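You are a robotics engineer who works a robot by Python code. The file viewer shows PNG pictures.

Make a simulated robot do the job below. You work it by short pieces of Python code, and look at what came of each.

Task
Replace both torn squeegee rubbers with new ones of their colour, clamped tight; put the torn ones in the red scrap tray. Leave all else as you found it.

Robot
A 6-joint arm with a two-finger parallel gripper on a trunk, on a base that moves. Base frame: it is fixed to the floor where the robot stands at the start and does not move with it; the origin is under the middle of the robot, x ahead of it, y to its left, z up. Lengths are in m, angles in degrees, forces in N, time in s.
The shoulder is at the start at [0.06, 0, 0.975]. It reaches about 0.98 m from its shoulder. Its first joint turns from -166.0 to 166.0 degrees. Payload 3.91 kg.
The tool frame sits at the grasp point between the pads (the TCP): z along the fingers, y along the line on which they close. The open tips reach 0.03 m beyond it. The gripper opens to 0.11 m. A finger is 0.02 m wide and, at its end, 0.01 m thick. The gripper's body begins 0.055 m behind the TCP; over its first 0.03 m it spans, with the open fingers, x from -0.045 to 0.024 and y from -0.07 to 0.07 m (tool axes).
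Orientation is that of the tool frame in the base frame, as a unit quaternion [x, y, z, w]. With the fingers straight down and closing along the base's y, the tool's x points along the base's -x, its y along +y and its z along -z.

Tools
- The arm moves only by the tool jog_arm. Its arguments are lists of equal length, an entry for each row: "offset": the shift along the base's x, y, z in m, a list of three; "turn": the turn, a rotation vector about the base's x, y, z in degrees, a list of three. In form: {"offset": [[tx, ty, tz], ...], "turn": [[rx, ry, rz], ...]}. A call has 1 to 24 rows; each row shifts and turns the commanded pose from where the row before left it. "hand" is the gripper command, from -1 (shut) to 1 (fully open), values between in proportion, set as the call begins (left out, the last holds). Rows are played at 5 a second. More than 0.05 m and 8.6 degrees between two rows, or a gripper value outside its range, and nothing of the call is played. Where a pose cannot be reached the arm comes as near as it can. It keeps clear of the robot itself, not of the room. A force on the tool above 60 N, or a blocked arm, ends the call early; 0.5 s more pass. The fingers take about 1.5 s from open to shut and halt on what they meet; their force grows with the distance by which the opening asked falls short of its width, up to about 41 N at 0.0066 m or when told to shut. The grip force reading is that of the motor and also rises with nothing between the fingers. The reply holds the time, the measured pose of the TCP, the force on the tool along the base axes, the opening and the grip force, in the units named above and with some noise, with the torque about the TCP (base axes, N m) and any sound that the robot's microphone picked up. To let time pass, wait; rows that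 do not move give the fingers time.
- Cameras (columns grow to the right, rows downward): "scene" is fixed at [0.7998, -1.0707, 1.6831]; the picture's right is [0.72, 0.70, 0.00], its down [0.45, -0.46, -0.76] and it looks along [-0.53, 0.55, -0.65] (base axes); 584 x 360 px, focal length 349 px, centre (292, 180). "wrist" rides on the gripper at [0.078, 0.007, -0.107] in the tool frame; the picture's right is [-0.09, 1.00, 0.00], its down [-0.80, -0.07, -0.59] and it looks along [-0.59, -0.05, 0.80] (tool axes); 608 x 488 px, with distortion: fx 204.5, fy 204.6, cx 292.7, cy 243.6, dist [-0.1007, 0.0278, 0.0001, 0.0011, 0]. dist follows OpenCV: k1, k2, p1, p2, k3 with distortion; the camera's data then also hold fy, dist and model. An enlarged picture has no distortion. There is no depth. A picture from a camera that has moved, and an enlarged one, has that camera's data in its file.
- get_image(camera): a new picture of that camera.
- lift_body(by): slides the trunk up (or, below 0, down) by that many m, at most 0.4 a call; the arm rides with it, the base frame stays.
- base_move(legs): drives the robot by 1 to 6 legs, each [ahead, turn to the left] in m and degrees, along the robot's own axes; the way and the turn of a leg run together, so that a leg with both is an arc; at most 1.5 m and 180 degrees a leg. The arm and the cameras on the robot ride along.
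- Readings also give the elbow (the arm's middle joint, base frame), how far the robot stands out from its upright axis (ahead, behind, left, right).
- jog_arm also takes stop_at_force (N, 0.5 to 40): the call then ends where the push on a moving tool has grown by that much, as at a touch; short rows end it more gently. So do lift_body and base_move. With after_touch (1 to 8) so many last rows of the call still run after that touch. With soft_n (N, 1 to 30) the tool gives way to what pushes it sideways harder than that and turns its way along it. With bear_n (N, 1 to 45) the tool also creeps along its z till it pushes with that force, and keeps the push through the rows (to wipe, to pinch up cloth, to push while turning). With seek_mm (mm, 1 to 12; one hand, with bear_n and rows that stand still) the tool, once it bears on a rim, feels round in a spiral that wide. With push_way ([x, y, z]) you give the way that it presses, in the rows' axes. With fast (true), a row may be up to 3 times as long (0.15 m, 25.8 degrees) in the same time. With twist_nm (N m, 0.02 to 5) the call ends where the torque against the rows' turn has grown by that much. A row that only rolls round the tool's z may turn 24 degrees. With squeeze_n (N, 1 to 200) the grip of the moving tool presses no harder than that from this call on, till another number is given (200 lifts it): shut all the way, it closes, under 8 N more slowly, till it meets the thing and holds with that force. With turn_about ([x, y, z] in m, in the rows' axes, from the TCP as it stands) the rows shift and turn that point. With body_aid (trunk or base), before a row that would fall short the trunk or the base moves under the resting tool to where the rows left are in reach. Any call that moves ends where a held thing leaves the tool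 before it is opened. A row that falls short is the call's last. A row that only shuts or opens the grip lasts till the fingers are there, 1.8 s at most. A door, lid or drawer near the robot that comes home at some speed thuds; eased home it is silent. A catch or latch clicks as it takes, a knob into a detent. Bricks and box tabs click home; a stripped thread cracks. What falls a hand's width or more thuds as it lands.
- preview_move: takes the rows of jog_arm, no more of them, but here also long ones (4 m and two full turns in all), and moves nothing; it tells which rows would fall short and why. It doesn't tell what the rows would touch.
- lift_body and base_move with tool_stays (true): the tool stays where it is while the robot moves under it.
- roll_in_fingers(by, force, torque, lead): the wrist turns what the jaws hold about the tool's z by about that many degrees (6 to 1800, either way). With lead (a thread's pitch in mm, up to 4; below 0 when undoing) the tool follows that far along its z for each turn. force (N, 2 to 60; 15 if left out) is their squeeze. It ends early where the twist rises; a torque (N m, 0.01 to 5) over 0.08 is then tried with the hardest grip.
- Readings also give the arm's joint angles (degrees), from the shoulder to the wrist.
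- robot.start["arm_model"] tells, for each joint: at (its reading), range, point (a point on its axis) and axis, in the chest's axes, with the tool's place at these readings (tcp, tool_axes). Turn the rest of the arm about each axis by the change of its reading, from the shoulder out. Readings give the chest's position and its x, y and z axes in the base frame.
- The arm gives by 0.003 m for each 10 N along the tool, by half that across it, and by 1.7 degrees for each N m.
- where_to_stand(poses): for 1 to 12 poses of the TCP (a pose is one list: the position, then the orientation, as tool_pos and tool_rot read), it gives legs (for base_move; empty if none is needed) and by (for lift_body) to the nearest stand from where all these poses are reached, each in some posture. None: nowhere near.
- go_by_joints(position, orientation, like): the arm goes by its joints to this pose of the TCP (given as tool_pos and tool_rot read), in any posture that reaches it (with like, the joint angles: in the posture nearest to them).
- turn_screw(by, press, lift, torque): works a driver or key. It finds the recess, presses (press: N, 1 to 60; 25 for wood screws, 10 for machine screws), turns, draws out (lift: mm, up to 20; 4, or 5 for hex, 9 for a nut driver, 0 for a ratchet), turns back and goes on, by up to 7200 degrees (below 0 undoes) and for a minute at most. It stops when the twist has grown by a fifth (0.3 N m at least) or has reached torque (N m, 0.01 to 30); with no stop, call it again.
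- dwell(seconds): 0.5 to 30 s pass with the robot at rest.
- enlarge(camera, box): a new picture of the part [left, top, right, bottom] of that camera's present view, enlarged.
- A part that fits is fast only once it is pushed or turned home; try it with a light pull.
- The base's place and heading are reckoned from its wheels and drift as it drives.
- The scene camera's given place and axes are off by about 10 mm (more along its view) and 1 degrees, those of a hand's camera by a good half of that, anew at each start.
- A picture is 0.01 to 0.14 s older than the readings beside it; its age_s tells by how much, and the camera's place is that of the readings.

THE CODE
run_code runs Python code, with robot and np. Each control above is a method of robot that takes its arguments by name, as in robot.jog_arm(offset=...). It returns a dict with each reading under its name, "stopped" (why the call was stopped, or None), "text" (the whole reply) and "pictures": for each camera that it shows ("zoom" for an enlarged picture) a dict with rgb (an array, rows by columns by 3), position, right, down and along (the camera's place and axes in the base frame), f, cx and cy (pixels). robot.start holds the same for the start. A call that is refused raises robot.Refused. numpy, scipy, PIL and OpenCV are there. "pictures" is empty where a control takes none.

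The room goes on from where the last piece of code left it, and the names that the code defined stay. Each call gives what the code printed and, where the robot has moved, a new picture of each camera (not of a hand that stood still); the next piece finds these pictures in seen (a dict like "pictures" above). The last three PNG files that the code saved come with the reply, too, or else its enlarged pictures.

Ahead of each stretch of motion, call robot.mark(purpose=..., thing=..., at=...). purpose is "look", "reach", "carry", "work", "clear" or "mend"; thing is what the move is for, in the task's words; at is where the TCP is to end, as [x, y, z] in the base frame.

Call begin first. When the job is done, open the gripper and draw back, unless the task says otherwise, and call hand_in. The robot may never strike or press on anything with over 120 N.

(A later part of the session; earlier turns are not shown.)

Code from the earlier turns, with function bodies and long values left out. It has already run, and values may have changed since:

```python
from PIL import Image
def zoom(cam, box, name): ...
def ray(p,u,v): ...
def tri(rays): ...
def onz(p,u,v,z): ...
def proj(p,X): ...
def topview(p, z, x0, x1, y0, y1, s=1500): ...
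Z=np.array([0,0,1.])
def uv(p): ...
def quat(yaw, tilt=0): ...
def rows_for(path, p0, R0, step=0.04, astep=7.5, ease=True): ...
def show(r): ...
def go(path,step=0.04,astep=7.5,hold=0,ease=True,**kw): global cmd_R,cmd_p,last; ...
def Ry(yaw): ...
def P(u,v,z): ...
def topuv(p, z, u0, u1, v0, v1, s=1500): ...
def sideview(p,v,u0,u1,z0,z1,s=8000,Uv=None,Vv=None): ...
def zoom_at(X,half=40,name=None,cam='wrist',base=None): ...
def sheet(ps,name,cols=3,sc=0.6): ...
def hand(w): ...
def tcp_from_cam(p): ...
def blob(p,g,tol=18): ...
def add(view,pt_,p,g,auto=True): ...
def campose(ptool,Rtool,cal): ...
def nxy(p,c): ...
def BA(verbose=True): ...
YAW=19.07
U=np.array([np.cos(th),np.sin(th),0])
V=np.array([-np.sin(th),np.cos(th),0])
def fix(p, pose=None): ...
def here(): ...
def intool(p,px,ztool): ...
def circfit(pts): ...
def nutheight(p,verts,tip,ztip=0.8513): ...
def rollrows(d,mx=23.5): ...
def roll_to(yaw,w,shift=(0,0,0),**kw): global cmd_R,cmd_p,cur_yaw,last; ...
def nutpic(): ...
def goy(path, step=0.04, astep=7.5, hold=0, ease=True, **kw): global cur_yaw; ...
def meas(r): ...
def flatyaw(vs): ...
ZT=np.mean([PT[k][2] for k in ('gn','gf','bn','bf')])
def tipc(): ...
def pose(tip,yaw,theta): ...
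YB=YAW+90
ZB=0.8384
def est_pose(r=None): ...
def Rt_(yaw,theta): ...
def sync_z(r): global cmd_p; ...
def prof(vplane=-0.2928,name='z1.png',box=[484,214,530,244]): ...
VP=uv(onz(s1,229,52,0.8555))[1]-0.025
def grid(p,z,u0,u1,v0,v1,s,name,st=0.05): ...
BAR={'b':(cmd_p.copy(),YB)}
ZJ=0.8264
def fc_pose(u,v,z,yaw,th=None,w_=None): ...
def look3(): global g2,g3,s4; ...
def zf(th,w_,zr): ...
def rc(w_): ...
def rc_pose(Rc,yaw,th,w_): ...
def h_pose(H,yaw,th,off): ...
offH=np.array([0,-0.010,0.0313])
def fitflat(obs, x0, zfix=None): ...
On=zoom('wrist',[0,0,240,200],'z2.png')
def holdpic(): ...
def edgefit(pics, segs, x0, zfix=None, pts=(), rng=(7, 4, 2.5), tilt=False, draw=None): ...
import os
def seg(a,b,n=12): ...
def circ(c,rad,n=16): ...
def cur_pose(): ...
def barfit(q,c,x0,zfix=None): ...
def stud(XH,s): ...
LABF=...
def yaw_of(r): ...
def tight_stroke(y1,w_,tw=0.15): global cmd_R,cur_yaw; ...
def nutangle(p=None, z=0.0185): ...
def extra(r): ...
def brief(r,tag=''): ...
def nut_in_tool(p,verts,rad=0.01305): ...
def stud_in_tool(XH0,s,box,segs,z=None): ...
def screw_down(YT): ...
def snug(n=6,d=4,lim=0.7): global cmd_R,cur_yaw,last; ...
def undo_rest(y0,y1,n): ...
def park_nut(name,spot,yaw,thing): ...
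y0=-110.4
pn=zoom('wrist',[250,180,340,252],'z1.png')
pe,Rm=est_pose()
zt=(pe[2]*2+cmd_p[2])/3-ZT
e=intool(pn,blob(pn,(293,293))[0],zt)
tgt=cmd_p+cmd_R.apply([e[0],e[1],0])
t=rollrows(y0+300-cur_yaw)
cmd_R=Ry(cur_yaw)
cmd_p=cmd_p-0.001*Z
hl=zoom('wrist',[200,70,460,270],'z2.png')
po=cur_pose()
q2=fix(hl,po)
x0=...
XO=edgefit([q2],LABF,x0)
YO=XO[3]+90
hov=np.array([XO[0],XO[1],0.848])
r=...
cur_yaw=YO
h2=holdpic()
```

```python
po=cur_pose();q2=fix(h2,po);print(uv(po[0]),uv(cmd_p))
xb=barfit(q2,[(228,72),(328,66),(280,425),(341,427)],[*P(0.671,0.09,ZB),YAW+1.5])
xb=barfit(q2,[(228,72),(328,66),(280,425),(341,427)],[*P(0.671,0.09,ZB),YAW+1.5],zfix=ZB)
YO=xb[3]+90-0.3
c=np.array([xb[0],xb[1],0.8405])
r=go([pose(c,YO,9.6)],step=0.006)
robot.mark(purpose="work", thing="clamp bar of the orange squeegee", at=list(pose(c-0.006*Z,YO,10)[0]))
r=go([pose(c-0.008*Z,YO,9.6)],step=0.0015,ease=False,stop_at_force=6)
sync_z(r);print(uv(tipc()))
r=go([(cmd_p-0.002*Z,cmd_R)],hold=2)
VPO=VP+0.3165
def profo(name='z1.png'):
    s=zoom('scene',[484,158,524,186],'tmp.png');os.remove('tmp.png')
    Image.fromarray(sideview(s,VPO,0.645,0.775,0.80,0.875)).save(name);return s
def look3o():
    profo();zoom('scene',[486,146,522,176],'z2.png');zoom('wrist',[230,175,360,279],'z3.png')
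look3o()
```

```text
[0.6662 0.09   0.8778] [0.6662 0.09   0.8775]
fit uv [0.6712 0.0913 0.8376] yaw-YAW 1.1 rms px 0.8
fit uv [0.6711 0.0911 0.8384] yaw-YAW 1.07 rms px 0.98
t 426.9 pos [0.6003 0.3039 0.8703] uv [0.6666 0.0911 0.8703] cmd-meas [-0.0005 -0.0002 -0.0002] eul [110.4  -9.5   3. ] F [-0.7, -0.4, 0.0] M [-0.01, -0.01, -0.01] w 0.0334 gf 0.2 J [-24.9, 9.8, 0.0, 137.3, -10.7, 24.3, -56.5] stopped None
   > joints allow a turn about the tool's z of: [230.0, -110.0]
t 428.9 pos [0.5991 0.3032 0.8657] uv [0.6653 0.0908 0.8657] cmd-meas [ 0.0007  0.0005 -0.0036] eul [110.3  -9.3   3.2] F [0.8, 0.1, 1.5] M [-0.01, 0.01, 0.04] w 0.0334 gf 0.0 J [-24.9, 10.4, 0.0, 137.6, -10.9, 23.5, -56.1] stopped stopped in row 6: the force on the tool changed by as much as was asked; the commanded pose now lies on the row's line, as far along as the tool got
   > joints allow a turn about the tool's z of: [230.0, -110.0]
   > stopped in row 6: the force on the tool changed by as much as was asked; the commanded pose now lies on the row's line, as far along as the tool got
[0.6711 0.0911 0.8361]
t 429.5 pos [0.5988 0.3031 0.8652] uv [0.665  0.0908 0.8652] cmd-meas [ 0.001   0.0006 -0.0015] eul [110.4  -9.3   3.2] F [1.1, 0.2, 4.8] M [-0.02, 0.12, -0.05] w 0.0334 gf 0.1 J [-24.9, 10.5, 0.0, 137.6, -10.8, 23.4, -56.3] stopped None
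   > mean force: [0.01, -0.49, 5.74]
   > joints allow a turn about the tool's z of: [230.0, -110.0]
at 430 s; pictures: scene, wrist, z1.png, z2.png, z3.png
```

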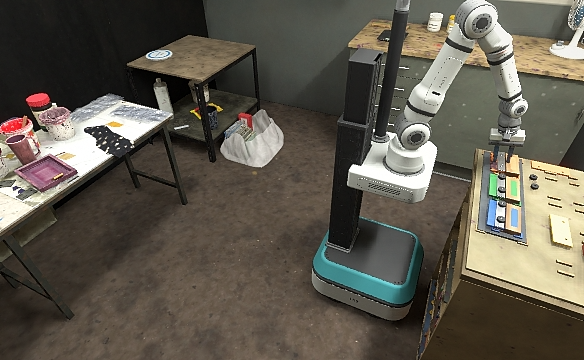

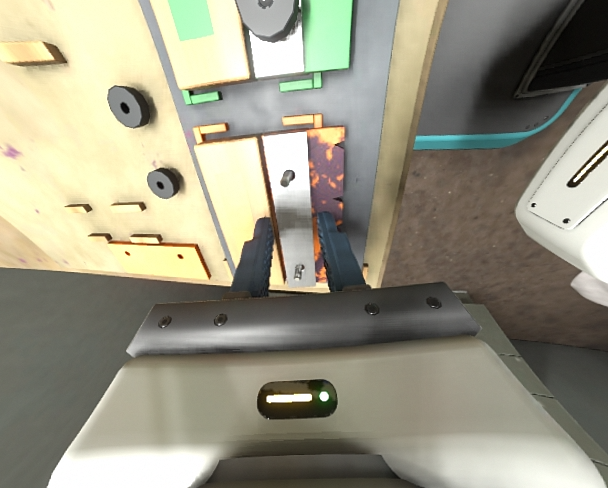

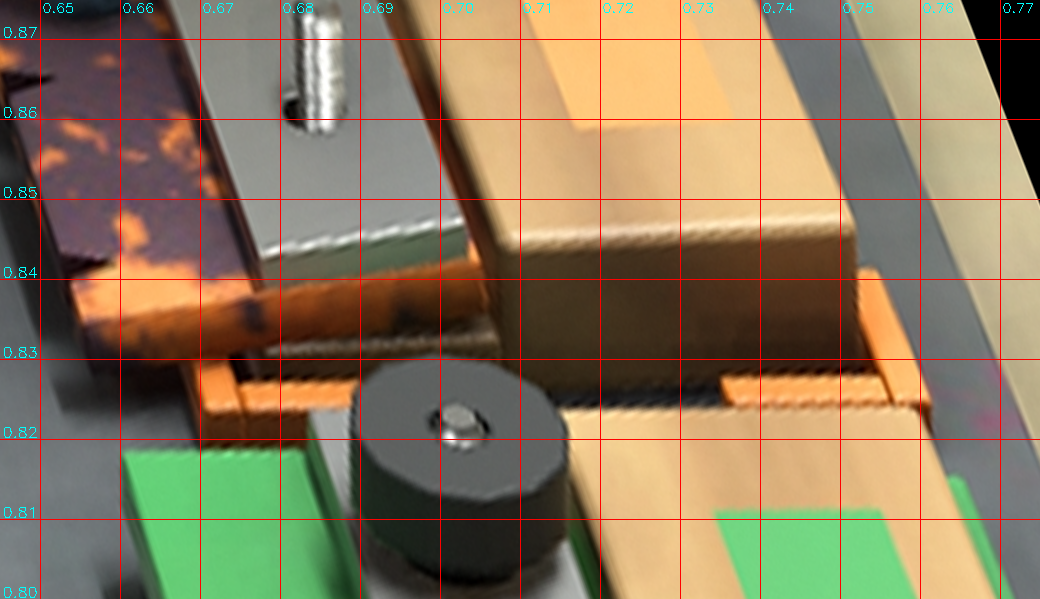

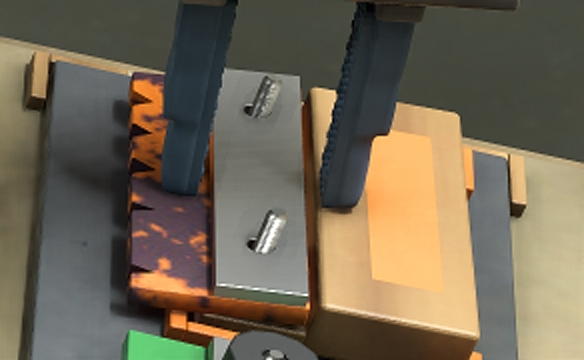

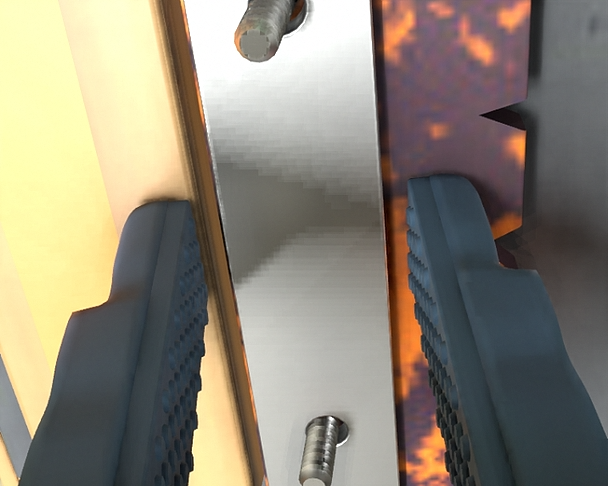

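```python
robot.mark(purpose="reach", thing="clamp bar of the orange squeegee", at=list(cmd_p))
r=robot.jog_arm(offset=[[0,0,0]]*2,turn=[[0,0,0]]*2,hand=-1,squeeze_n=13);last=r;show(r)
if 0.0248<r['grip_width']<0.0265:
    t0=np.array([xb[0],xb[1],0.8358])
    robot.mark(purpose="carry", thing="clamp bar of the orange squeegee", at=list(P(0.849,-0.055,0.849)))
    r=go([pose(t0+0.002*Z,YO,8.6),pose(t0+0.007*Z-0.0003*U,YO,1),pose(t0+0.012*Z-0.0003*U,YO,-0.2),pose(t0+0.03*Z-0.0003*U,YO,-0.2)],step=0.005,astep=3)
look3o()
```

```text
t 430.9 pos [0.5996 0.3032 0.8656] uv [0.6658 0.0907 0.8656] cmd-meas [ 0.0002  0.0005 -0.0019] eul [110.2  -9.    3.3] F [0.6, 0.1, 4.0] M [-0.03, 0.07, 0.04] w 0.0257 gf 10.7 J [-24.8, 10.5, 0.0, 137.6, -10.1, 23.4, -57.1] stopped None
   > mean force: [0.22, -0.69, 4.38]
   > joints allow a turn about the tool's z of: [230.0, -110.0]
t 433.0 pos [0.6041 0.3057 0.8954] uv [0.6708 0.0915 0.8954] cmd-meas [ 0.0002 -0.0004  0.0004] eul [110.2  -0.6   0. ] F [1.5, -0.4, 1.2] M [-0.01, 0.05, 0.01] w 0.0253 gf 9.9 J [-22.4, 10.2, 0.0, 130.2, -0.5, 39.2, -68.1] stopped None
   > joints allow a turn about the tool's z of: [240.0, -100.0]
at 433 s; pictures: scene, wrist, z1.png, z2.png, z3.png
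```

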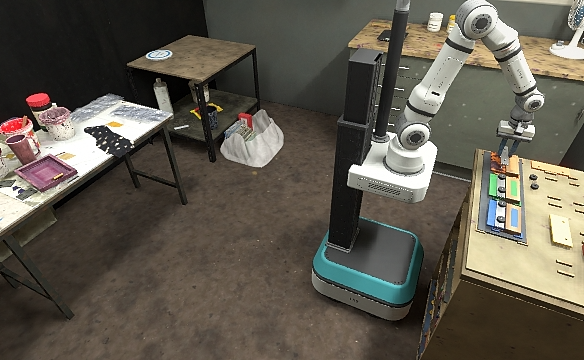

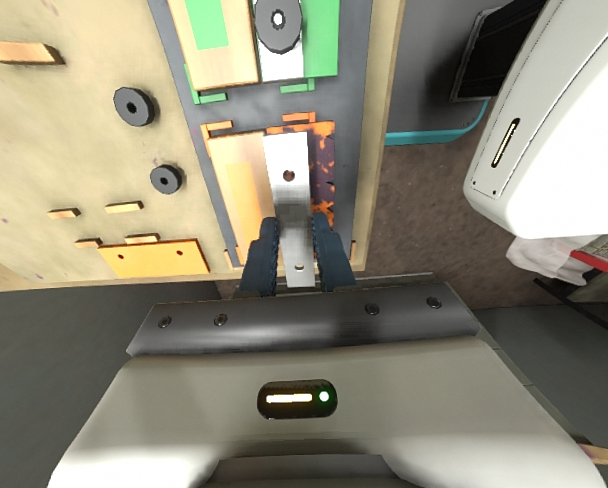

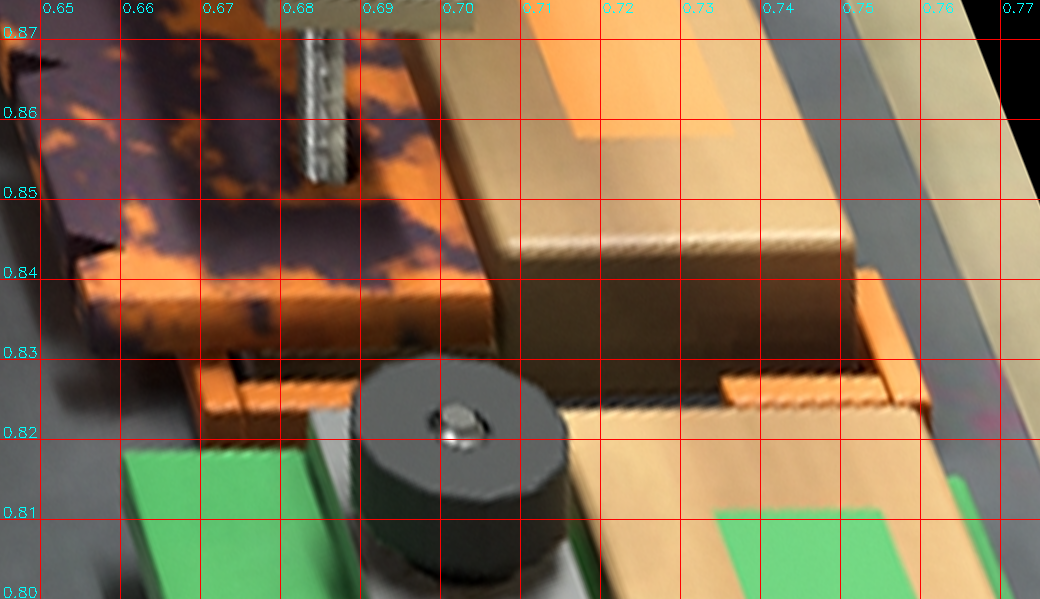

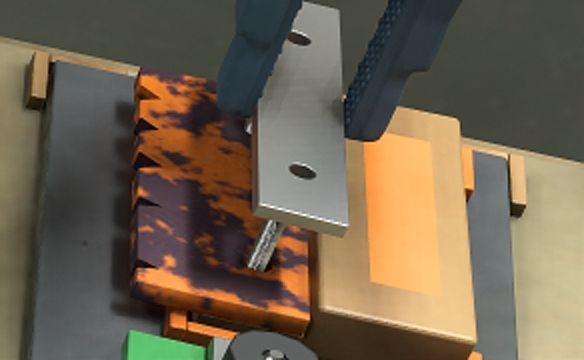

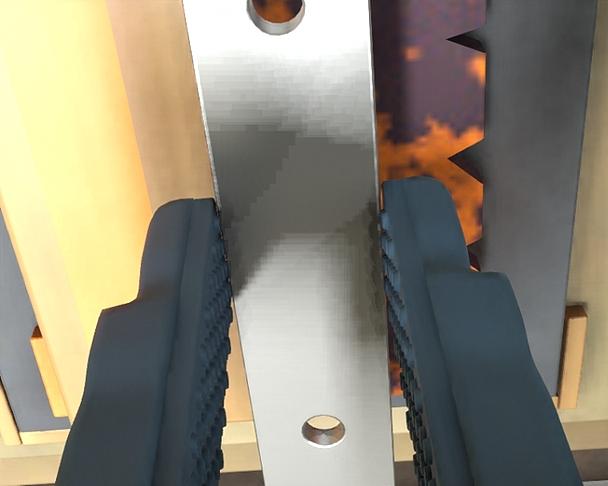

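```python
spot=P(0.849,-0.055,0.854);Rl=Rt_(YB,-0.3)
r=go([(cmd_p+0.006*Z+0.025*U-0.01*V,Rl),(spot+0.035*Z-0.02*U+0.015*V,Rl),(spot+0.012*Z,Rl),(spot,Rl)],step=0.025)
tgt=spot.copy();tgt[2]=0.845
r=go([(tgt,Rl)],step=0.002,ease=False,stop_at_force=2.5);sync_z(r);print(uv(cmd_p))
BAR['o']=(cmd_p.copy(),YB)
h2=holdpic();Image.fromarray(h2['rgb']).save('z1.png')
```

```text
t 435.9 pos [0.8203 0.2254 0.8533] uv [ 0.8489 -0.055   0.8533] cmd-meas [0.0001 0.     0.0007] eul [109.   0.  -0.] F [-0.4, -0.3, -0.8] M [-0.04, -0.03, -0.04] w 0.0253 gf 10.2 J [0.5, 31.0, 0.0, 104.9, -0.1, 44.0, -90.2] stopped None
   > joints allow a turn about the tool's z of: [260.0, -80.0]
t 437.3 pos [0.8213 0.2263 0.8497] uv [ 0.8502 -0.0545  0.8497] cmd-meas [-0.0009 -0.0009 -0.0047] eul [109.   -0.2   0. ] F [0.2, 0.2, 1.3] M [-0.02, 0.0, 0.0] w 0.0253 gf 9.9 J [0.5, 31.5, 0.0, 104.8, -0.1, 43.6, -90.2] stopped stopped in row 4: the force on the tool changed by as much as was asked; the commanded pose now lies on the row's line, as far along as the tool got
   > joints allow a turn about the tool's z of: [260.0, -80.0]
   > stopped in row 4: the force on the tool changed by as much as was asked; the commanded pose now lies on the row's line, as far along as the tool got
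[ 0.849  -0.055   0.8501]
at 437 s; pictures: scene, wrist, z1.png
```

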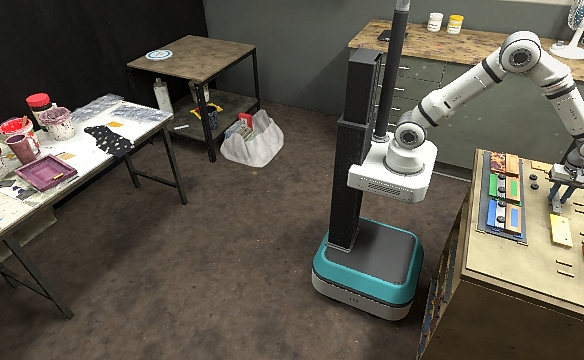

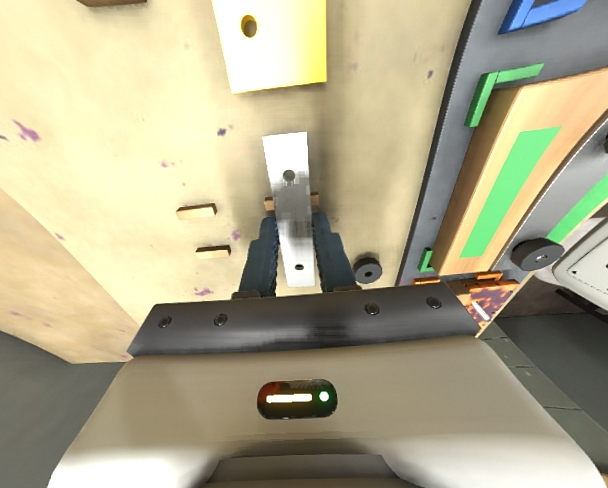

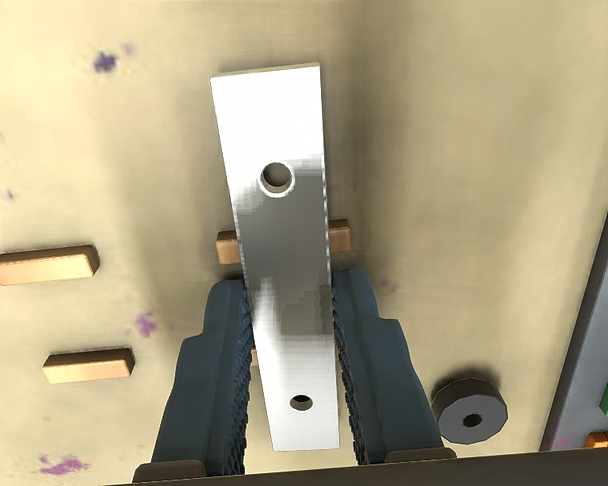

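```python
cmd_R=Ry(YB)
robot.mark(purpose="clear", thing="clamp bar of the orange squeegee", at=list(cmd_p+0.04*Z))
r=robot.jog_arm(offset=[[0,0,0]],turn=[[0,0,0]],hand=hand(0.036),squeeze_n=200)
WR=0.056;YR=YB+1.2
hv=fc_pose(0.6712-0.038,0.091,ZJ+0.013,YR,9)
e15=fc_pose(0.6712-0.034,0.091,ZJ-0.003,YR,15.5,0.05)
print(robot.preview_move(offset=[list(hv[0]-cmd_p),list(e15[0]-hv[0])],turn=[list(np.degrees((hv[1]*cmd_R.inv()).as_rotvec())),list(np.degrees((e15[1]*hv[1].inv()).as_rotvec()))])['text'])
robot.mark(purpose="reach", thing="torn orange rubber", at=list(hv[0]-0.01*Z))
r=go([(cmd_p+0.025*Z,cmd_R)],step=0.02)
r=go([(cmd_p+0.025*Z-0.03*U+0.025*V,cmd_R),(hv[0]+0.027*Z+0.012*U-0.006*V,hv[1]),hv],step=0.03,hand=hand(0.056),hold=1)
h2=holdpic();Image.fromarray(h2['rgb']).save('z1.png')
```

```text
every row is in reach
t 438.8 pos [0.8199 0.2245 0.8748] uv [ 0.8483 -0.0557  0.8748] cmd-meas [0.0005 0.0009 0.0003] eul [109.   -0.1  -0.1] F [0.7, 0.3, 0.3] M [0.02, 0.04, -0.01] w 0.0365 gf 0.1 J [0.5, 29.2, 0.0, 104.1, -0.1, 46.6, -90.2] stopped None
   > joints allow a turn about the tool's z of: [260.0, -80.0]
t 441.3 pos [0.589  0.3009 0.8739] uv [0.655  0.0919 0.8739] cmd-meas [ 0.0013 -0.0001 -0.0005] eul [110.6  -8.4   2.8] F [-0.3, -0.1, 0.3] M [-0.01, 0.01, -0.01] w 0.0564 gf 0.2 J [-25.6, 8.7, 0.0, 138.1, -9.2, 25.5, -57.4] stopped None
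   > joints allow a turn about the tool's z of: [230.0, -110.0]
at 441 s; pictures: scene, wrist, z1.png
```

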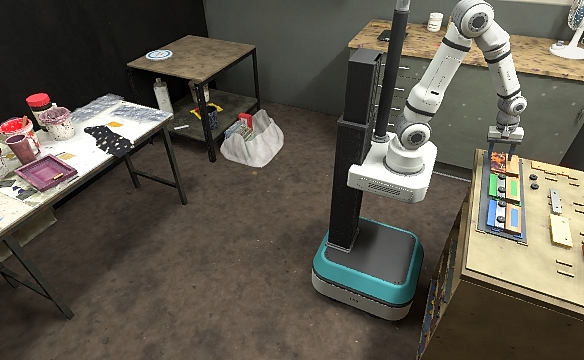

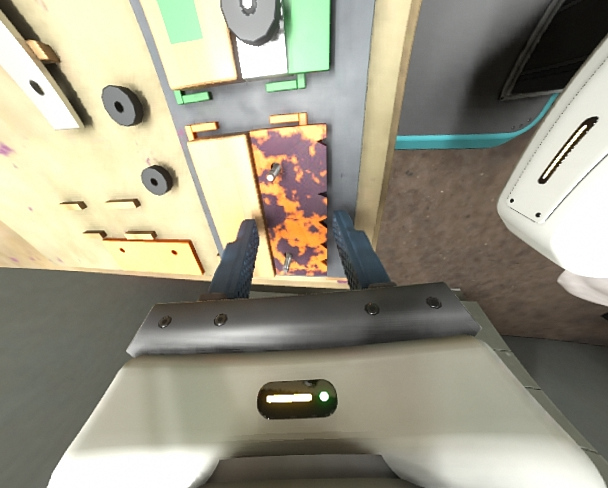

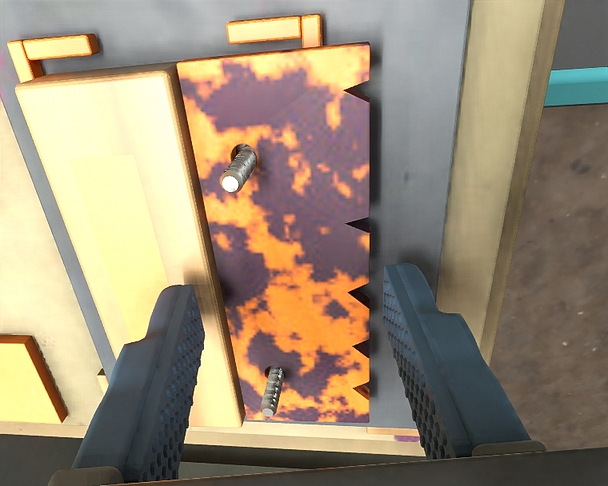

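```python
po=cur_pose();q2=fix(h2,po);print(uv(po[0]),uv(cmd_p))
zz=ZJ+0.007
xr=fitflat([(q2,(177,65),(0.015,-0.065,0)),(q2,(370,46),(-0.035,-0.065,0)),(q2,(369,424),(-0.035,0.065,0))],[*P(0.671,0.09,zz),YAW+1],zfix=zz)
xs=fitflat([(q2,(230,184),(0,-0.04,0)),(q2,(268,411),(0,0.04,0))],[*P(0.671,0.09,ZT),YAW+1],zfix=ZT)
print(uv(onz(q2,370,270,zz)),uv(onz(q2,319,17,0.8244)))
```

```text
[0.6562 0.0915 0.8735] [0.6562 0.0915 0.8734]
fit uv [0.6713 0.0898 0.8334] yaw-YAW 1.08 rms px 0.29
fit uv [0.6712 0.0902 0.8534] yaw-YAW 1.31 rms px 0.07
[0.6362 0.0856 0.8334] [0.6506 0.0177 0.8244]
at 441 s; pictures: none, as the robot has not moved
```

```python
r=go([fc_pose(0.6342,0.0902,zf(9,WR,0.0150),YR,9),fc_pose(0.6368,0.0902,zf(9,WR,0.0130),YR,9),fc_pose(0.6370,0.0902,zf(9,WR,0.0090),YR,9)],step=0.0025,hold=3)
look3o();print(uv(est_pose()[0]),uv(cmd_p))
```

```text
t 443.4 pos [0.5952 0.3004 0.8632] uv [0.6607 0.0894 0.8632] cmd-meas [-0.0011  0.0009 -0.0025] eul [110.5  -8.6   2.9] F [-0.4, -1.6, 5.6] M [0.06, -0.12, -0.01] w 0.0568 gf 0.0 J [-25.0, 10.4, 0.0, 138.3, -9.8, 23.4, -57.3] stopped None
   > mean force: [-1.86, -0.56, 5.7]
   > joints allow a turn about the tool's z of: [230.0, -110.0]
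[0.6602 0.0899 0.8634] [0.66   0.0907 0.8607]
at 443 s; pictures: scene, wrist, z1.png, z2.png, z3.png
```

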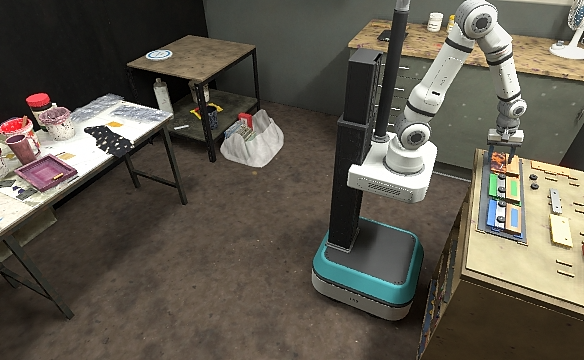

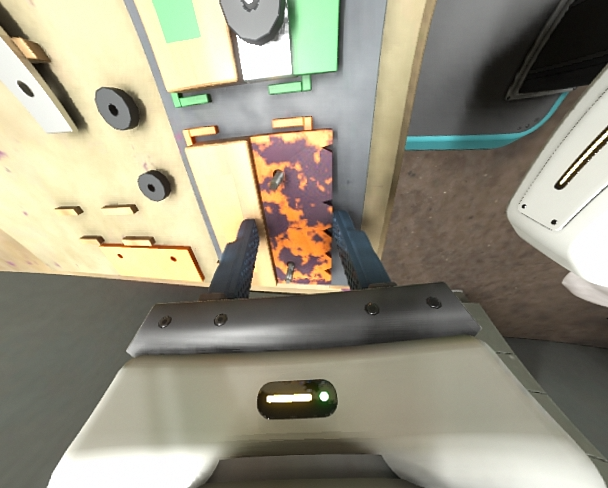

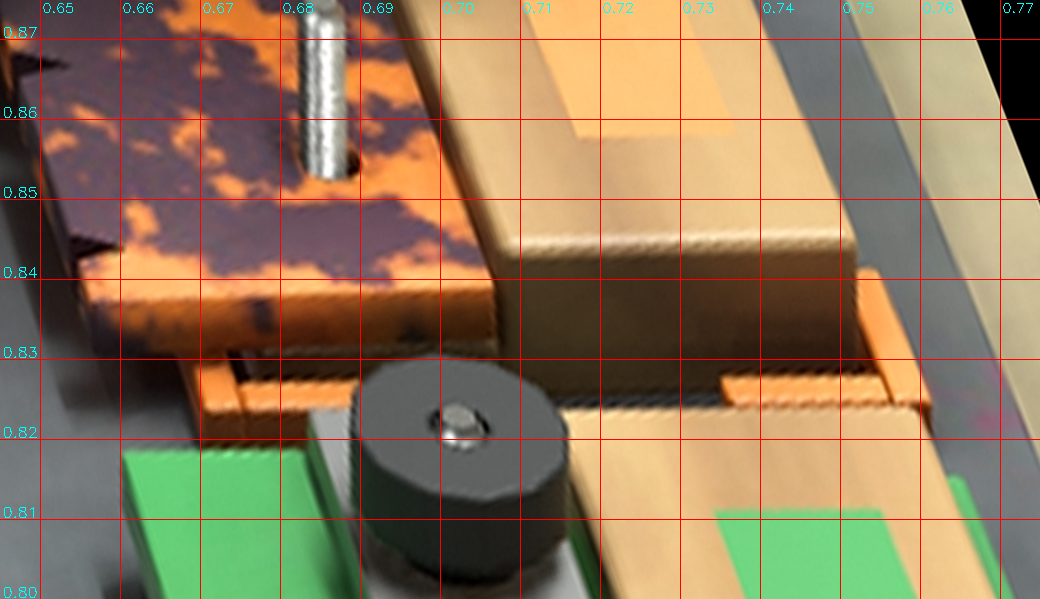

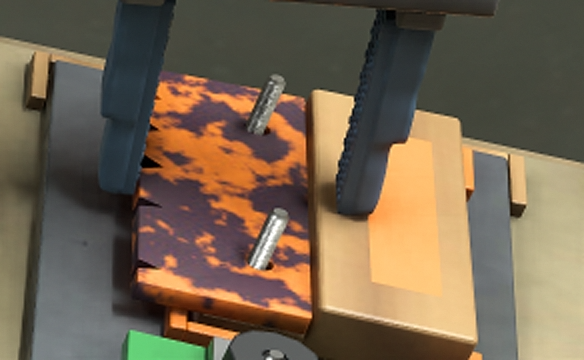

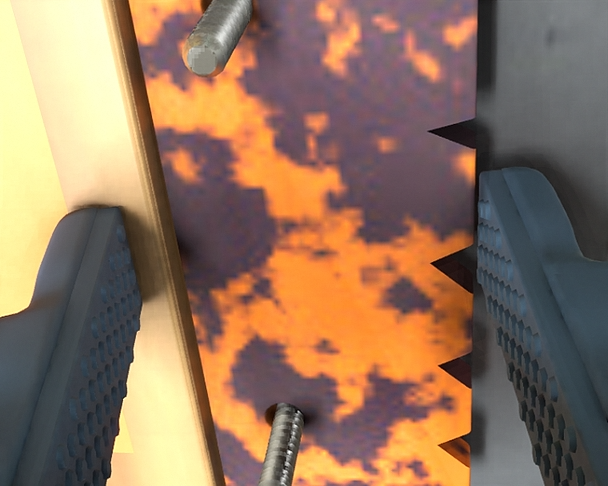

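```python
robot.mark(purpose="work", thing="torn orange rubber", at=list(cmd_p-0.003*Z-0.003*U))
r=go([(cmd_p-0.0011*Z,cmd_R)])
r=robot.jog_arm(offset=[[0,0,0]]*2,turn=[[0,0,0]]*2,hand=-1,squeeze_n=4);last=r;show(r)
w_=r['grip_width']
if w_>0.0525:
    Rc=rc(w_)
    r=go([rc_pose(Rc-0.0008*U+0.0003*Z,YR,15,w_)],astep=1.0,ease=False,hold=1)
look3o()
```

```text
t 443.8 pos [0.5952 0.3005 0.8631] uv [0.6607 0.0895 0.8631] cmd-meas [-0.0011  0.0008 -0.0035] eul [110.5  -8.8   2.8] F [-2.2, -2.7, 8.5] M [0.02, -0.15, -0.03] w 0.0568 gf 0.2 J [-25.0, 10.5, 0.0, 138.2, -10.0, 23.4, -57.2] stopped None
   > joints allow a turn about the tool's z of: [230.0, -110.0]
t 449.1 pos [0.5948 0.3005 0.8633] uv [0.6603 0.0897 0.8633] cmd-meas [-0.0007  0.0008 -0.0037] eul [110.5  -8.6   3.4] F [-2.8, -1.2, 8.7] M [0.07, -0.16, -0.06] w 0.0516 gf 5.0 J [-24.9, 10.3, 0.0, 138.4, -9.3, 23.1, -57.7] stopped None
   > mean force: [-2.87, -1.01, 8.39]
   > joints allow a turn about the tool's z of: [230.0, -110.0]
at 450 s; pictures: scene, wrist, z1.png, z2.png, z3.png
```

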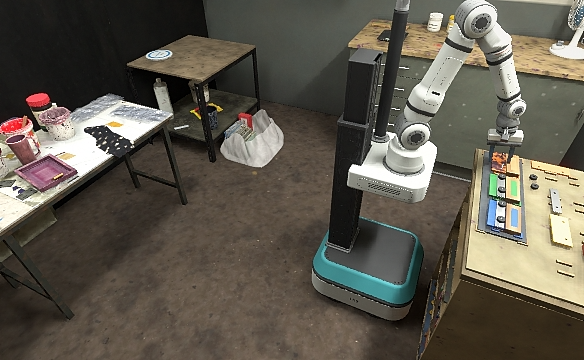

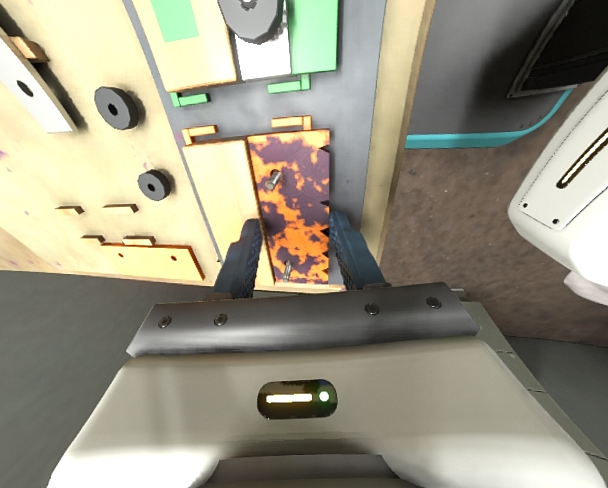

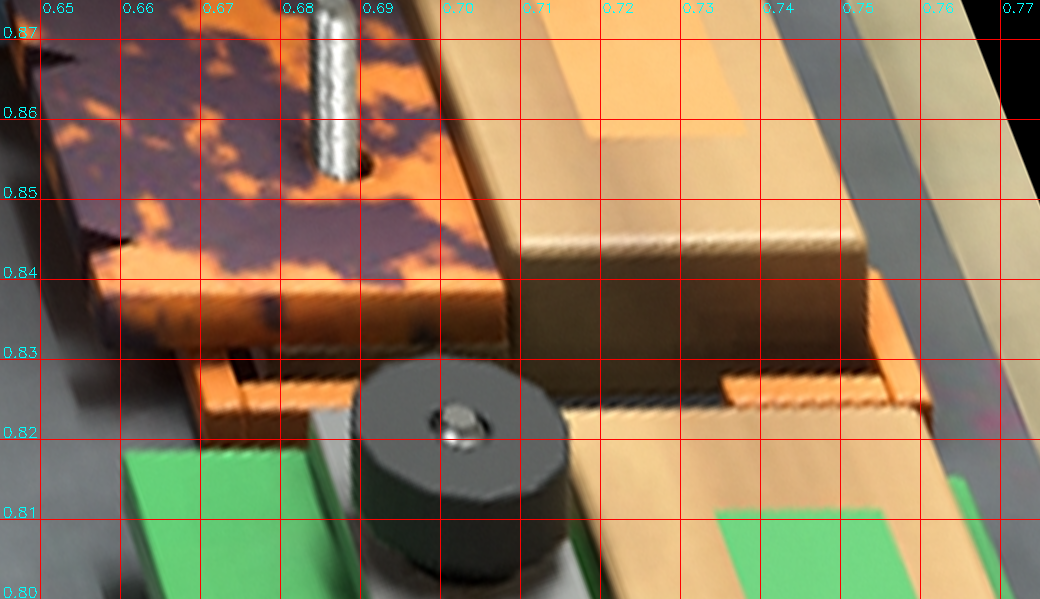

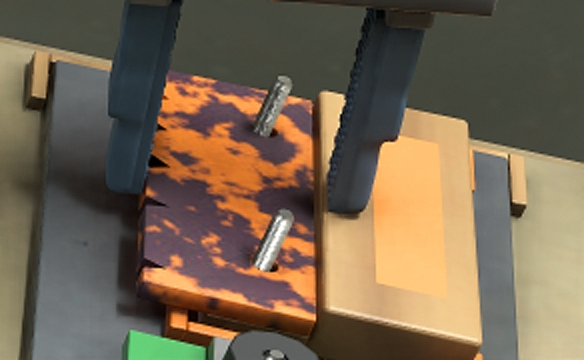

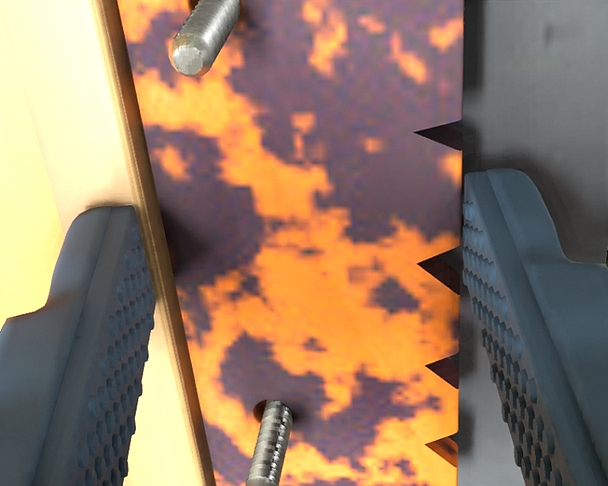

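```python
Rc=rc(0.0516)
r=go([rc_pose(Rc-0.0012*Z,YR,9.8,0.0516),rc_pose(Rc-0.0012*Z,YR,15.8,0.0516)],step=0.002,astep=1.3,ease=False,hold=1)
look3o()
```

```text
t 454.1 pos [0.59   0.2985 0.8586] uv [0.6551 0.0894 0.8586] cmd-meas [ 0.0015  0.0019 -0.004 ] eul [111.2 -15.2   5.7] F [-1.7, -1.9, 12.1] M [0.01, -0.26, -0.04] w 0.052 gf 5.9 J [-27.1, 9.1, 0.0, 142.7, -27.9, 15.3, -37.9] stopped None
   > joints allow a turn about the tool's z of: [210.0, -130.0]
at 455 s; pictures: scene, wrist, z1.png, z2.png, z3.png
```

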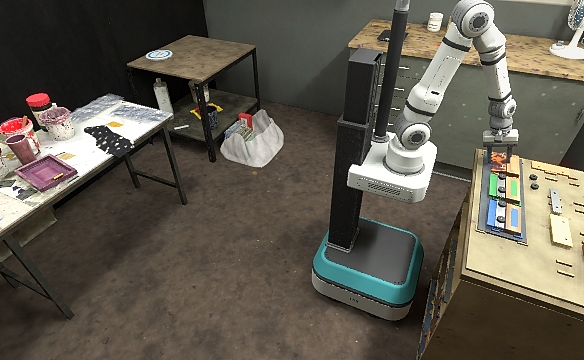

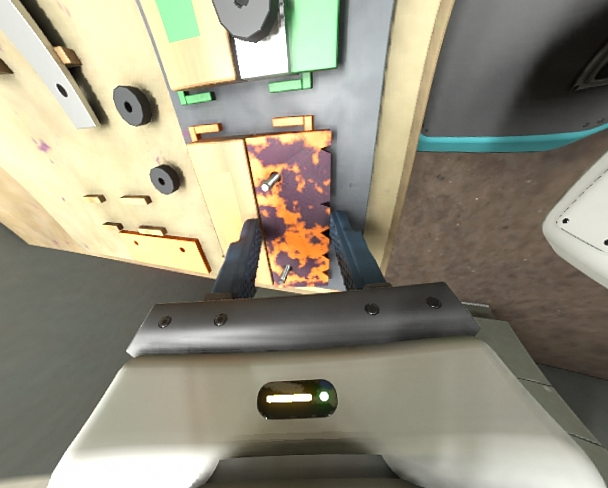

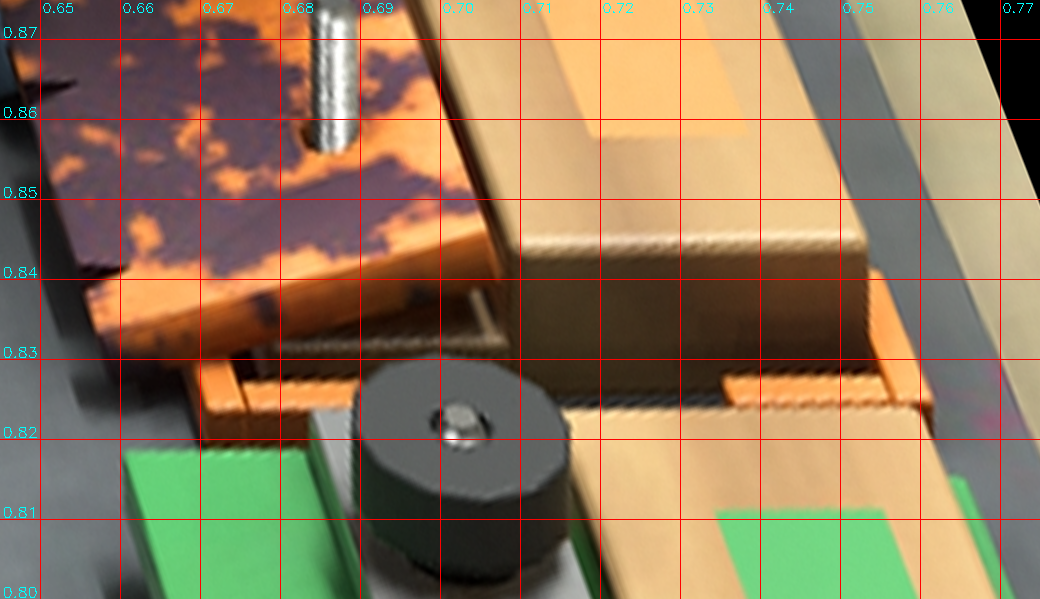

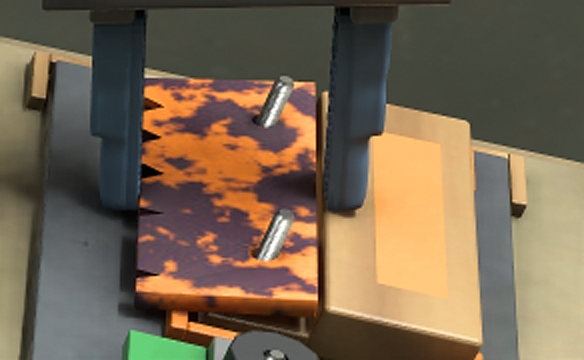

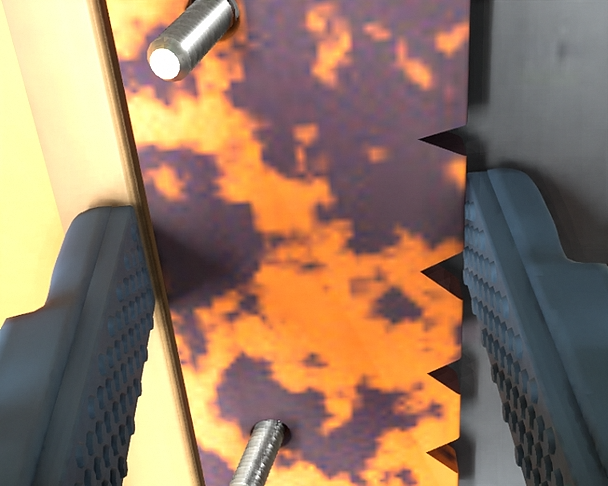

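```python
robot.mark(purpose="reach", thing="torn orange rubber", at=list(cmd_p-0.001*U))
Rc=rc(0.052)
r=go([rc_pose(Rc-0.0022*U+0.001*Z,YR,15.8,0.050)],step=0.0006,ease=False,hold=2,hand=-1,squeeze_n=14)
if 0.049<r['grip_width']<0.0505:
    H0=cmd_p+cmd_R.apply(offH)-0.0005*U
    robot.mark(purpose="carry", thing="torn orange rubber", at=list(P(0.968,-0.335,0.856)))
    r=go([h_pose(H0+0.003*Z,YR,14.5,offH),h_pose(H0+0.0055*Z,YR,8.5,offH),h_pose(H0+0.010*Z,YR,0.8,offH),h_pose(H0+0.037*Z,YR,0.8,offH)],step=0.004,astep=2.5)
look3o()
```

```text
t 456.3 pos [0.5899 0.299  0.8584] uv [0.6552 0.0899 0.8584] cmd-meas [ 0.0004  0.001  -0.0025] eul [111.  -15.3   5.9] F [-0.6, -0.2, 7.4] M [-0.13, -0.13, 0.11] w 0.05 gf 11.5 J [-27.2, 9.0, 0.0, 142.9, -28.2, 15.2, -37.2] stopped None
   > mean force: [-1.49, -1.26, 6.99]
   > joints allow a turn about the tool's z of: [210.0, -130.0]
t 459.5 pos [0.5971 0.3024 0.8962] uv [0.6631 0.0907 0.8962] cmd-meas [-0.0001  0.0001  0.0004] eul [110.2  -1.1   0.4] F [-0.4, 0.2, -0.9] M [-0.01, -0.03, 0.01] w 0.0495 gf 11.6 J [-22.9, 9.0, 0.0, 131.7, -0.6, 38.3, -67.6] stopped None
   > joints allow a turn about the tool's z of: [240.0, -100.0]
at 460 s; pictures: scene, wrist, z1.png, z2.png, z3.png
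```

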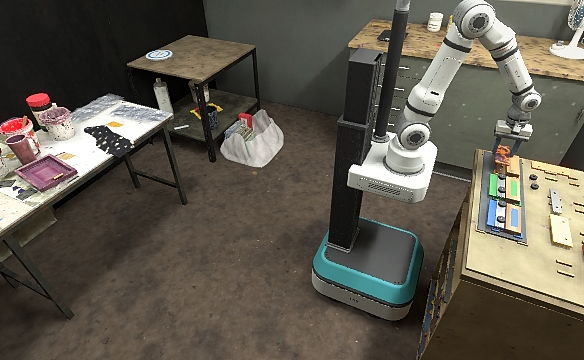

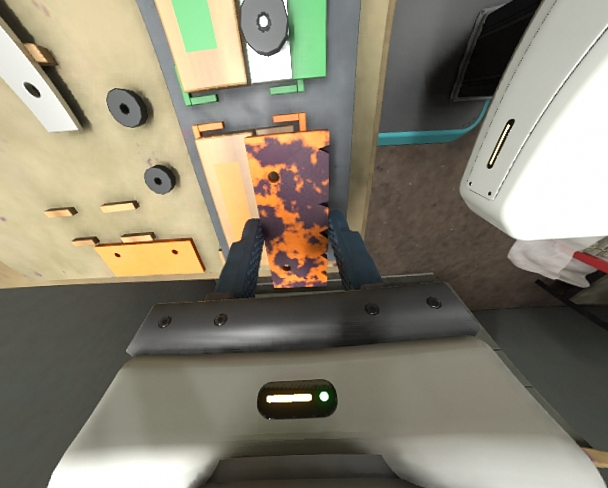

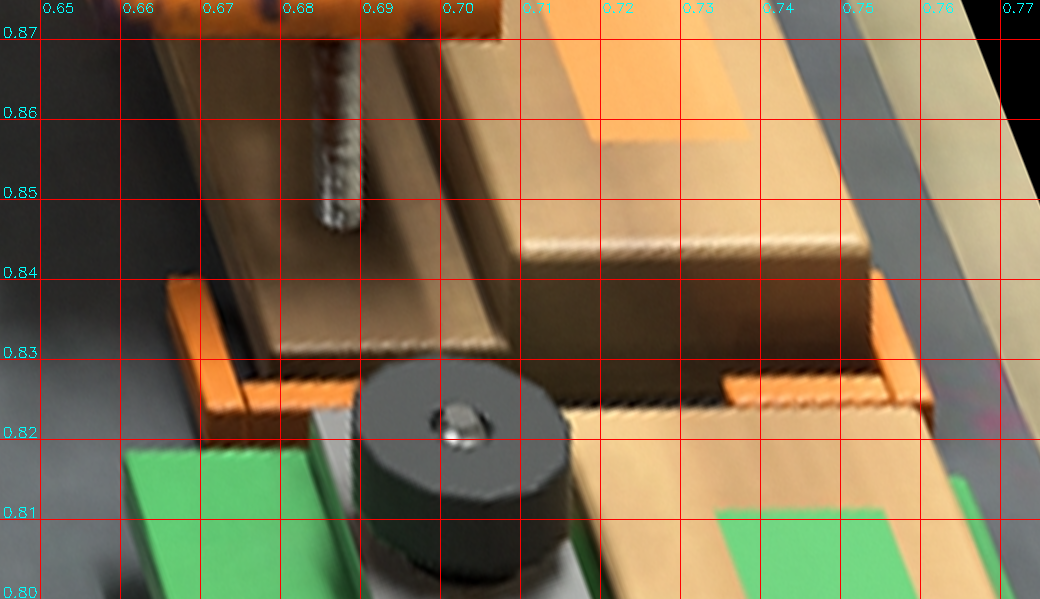

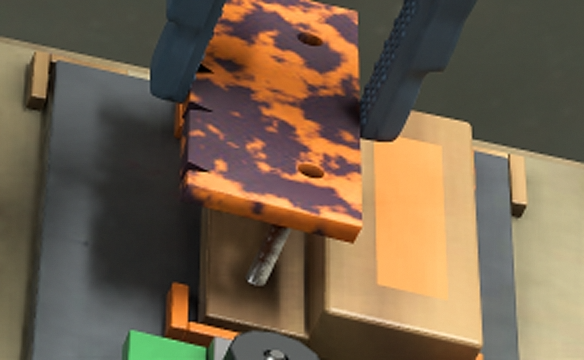

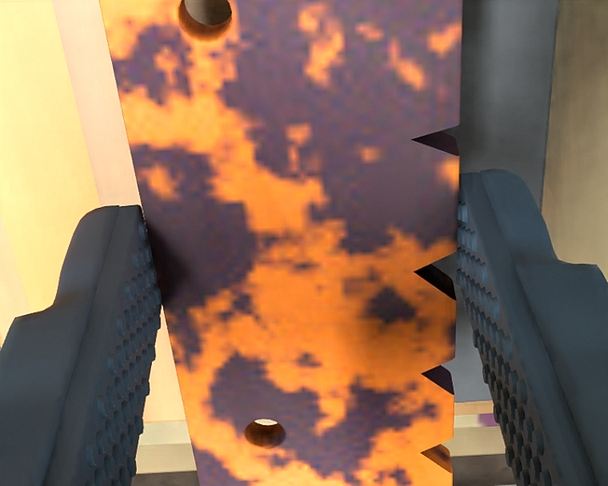

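```python
spot=P(0.968,-0.335,0.864);Rl=Rt_(YB,0.5)
r=go([(cmd_p+0.014*Z+0.03*U-0.015*V,Rl),(spot+0.05*Z-0.015*U+0.018*V,Rl),(spot+0.03*Z,Rl),(spot,Rl)],step=0.031)
tgt=spot.copy();tgt[2]=0.849
r=go([(tgt,Rl)],step=0.003,ease=False,stop_at_force=2.5);sync_z(r);print(uv(cmd_p));cur_yaw=YB
q=fix(On,None)
xo=fitflat([(q,(344,17),(-0.035,0.065,0)),(q,(440,276),(0.015,0.065,0)),(q,(35,325),(0.015,-0.065,0)),(q,(331,224),(0,0.04,0)),(q,(65,259),(0,-0.04,0))],[*P(0.85,0.143,0.818),YAW-90])
```

```text
t 464.2 pos [ 1.0235 -0.0011  0.8633] uv [ 0.967  -0.3354  0.8633] cmd-meas [0.0008 0.0008 0.0007] eul [109.2  -0.5  -0.1] F [0.5, -0.8, -1.5] M [0.0, 0.01, 0.0] w 0.0495 gf 11.4 J [24.1, 53.8, 0.0, 59.6, 0.1, 65.9, -114.1] stopped None
   > joints allow a turn about the tool's z of: [280.0, -50.0]
t 465.8 pos [ 1.0239 -0.002   0.8545] uv [ 0.9671 -0.3364  0.8545] cmd-meas [ 0.0004  0.0017 -0.0055] eul [109.2  -0.6   0. ] F [-0.1, -0.1, 1.0] M [0.06, 0.01, 0.0] w 0.0495 gf 11.3 J [24.1, 54.3, 0.0, 60.0, 0.2, 65.1, -114.2] stopped stopped in row 6: the force on the tool changed by as much as was asked; the commanded pose now lies on the row's line, as far along as the tool got
   > joints allow a turn about the tool's z of: [280.0, -50.0]
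   > stopped in row 6: the force on the tool changed by as much as was asked; the commanded pose now lies on the row's line, as far along as the tool got
[ 0.968  -0.335   0.8549]
fit uv [0.8511 0.1447 0.8179] yaw-YAW -90.52 rms px 0.98
at 466 s; pictures: scene, wrist
```

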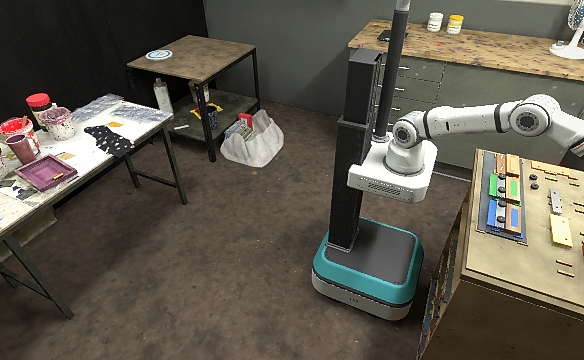

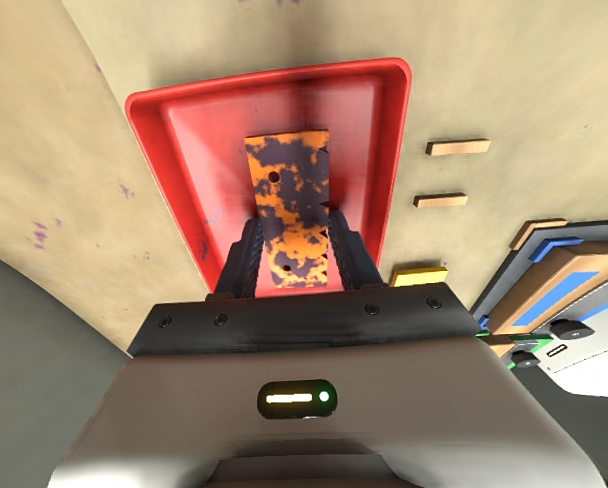

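```python
robot.mark(purpose="clear", thing="torn orange rubber", at=list(cmd_p+0.06*Z))
r=robot.jog_arm(offset=[[0,0,0]],turn=[[0,0,0]],hand=hand(0.062),squeeze_n=200)
hov=P(0.8875,0.1545,0.868);yo=YAW-0.5
robot.mark(purpose="reach", thing="new orange rubber", at=list(hov-0.025*Z))
r=go([(cmd_p+0.042*Z,cmd_R),(cmd_p+0.058*Z+0.04*V-0.005*U,Ry(YB-8)),(hov+0.035*Z-0.04*V+0.005*U,Ry(yo+4)),(hov+0.012*Z,Ry(yo)),(hov,Ry(yo))],step=0.04,astep=8,hold=1);cur_yaw=yo
h2=zoom('wrist',[200,40,400,270],'z1.png')
```

```text
t 469.9 pos [0.7877 0.436  0.8687] uv [0.8869 0.1547 0.8687] cmd-meas [ 0.0006 -0.     -0.0007] eul [18.6 -0.  -0.1] F [0.8, 0.9, 0.0] M [0.0, 0.04, -0.03] w 0.0625 gf 0.1 J [-20.0, 38.6, 0.0, 88.1, -0.2, 53.5, 20.7] stopped None
   > joints allow a turn about the tool's z of: [150.0, -190.0]
at 470 s; pictures: scene, wrist, z1.png
```

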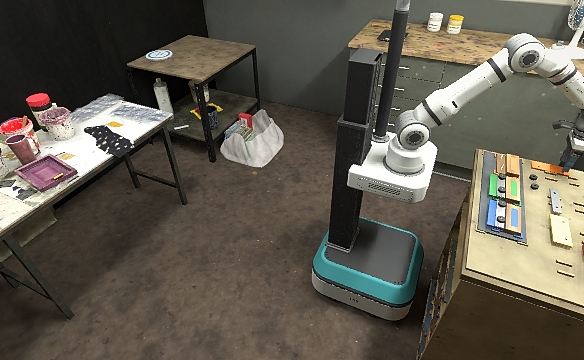

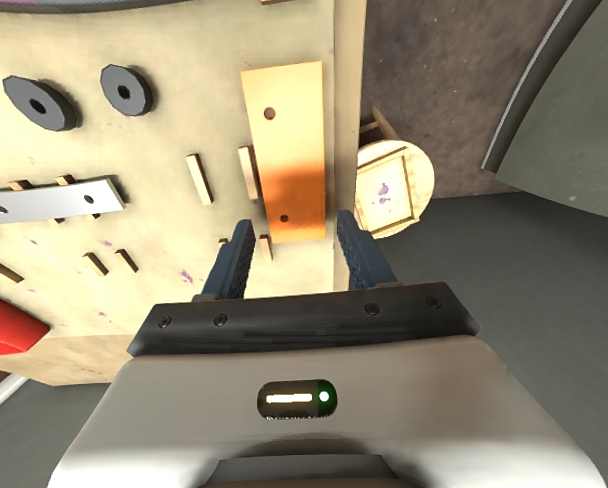

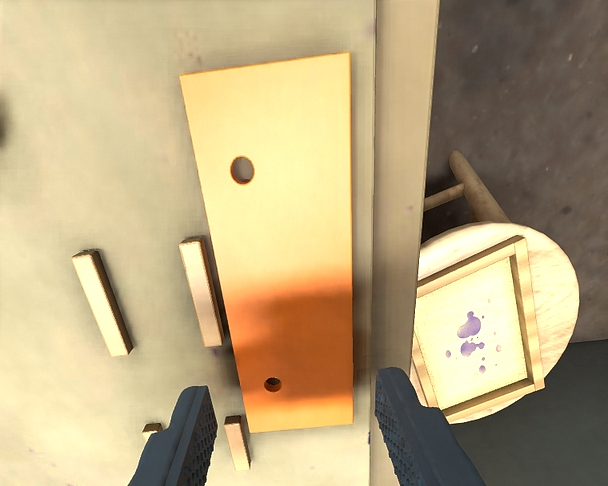

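```python
po=cur_pose();q2=fix(h2,po);print(uv(po[0]),uv(cmd_p))
xo=fitflat([(q2,(180,75),(0.015,-0.065,0)),(q2,(350,53),(-0.035,-0.065,0)),(q2,(250,433),(0.015,0.065,0)),(q2,(353,424),(-0.035,0.065,0)),(q2,(242.5,170),(0,-0.04,0)),(q2,(273,384),(0,0.04,0))],[*P(0.85,0.143,0.818),YAW-90])
print('rail ends',uv(onz(q2,213,347,0.8185)),uv(onz(q2,232,423,0.8185)))
```

```text
[0.8875 0.1545 0.8684] [0.8875 0.1545 0.868 ]
fit uv [0.8517 0.1458 0.8171] yaw-YAW -90.51 rms px 0.71
rail ends [0.8706 0.1229 0.8185] [0.9093 0.1233 0.8185]
at 470 s; pictures: none, as the robot has not moved
```

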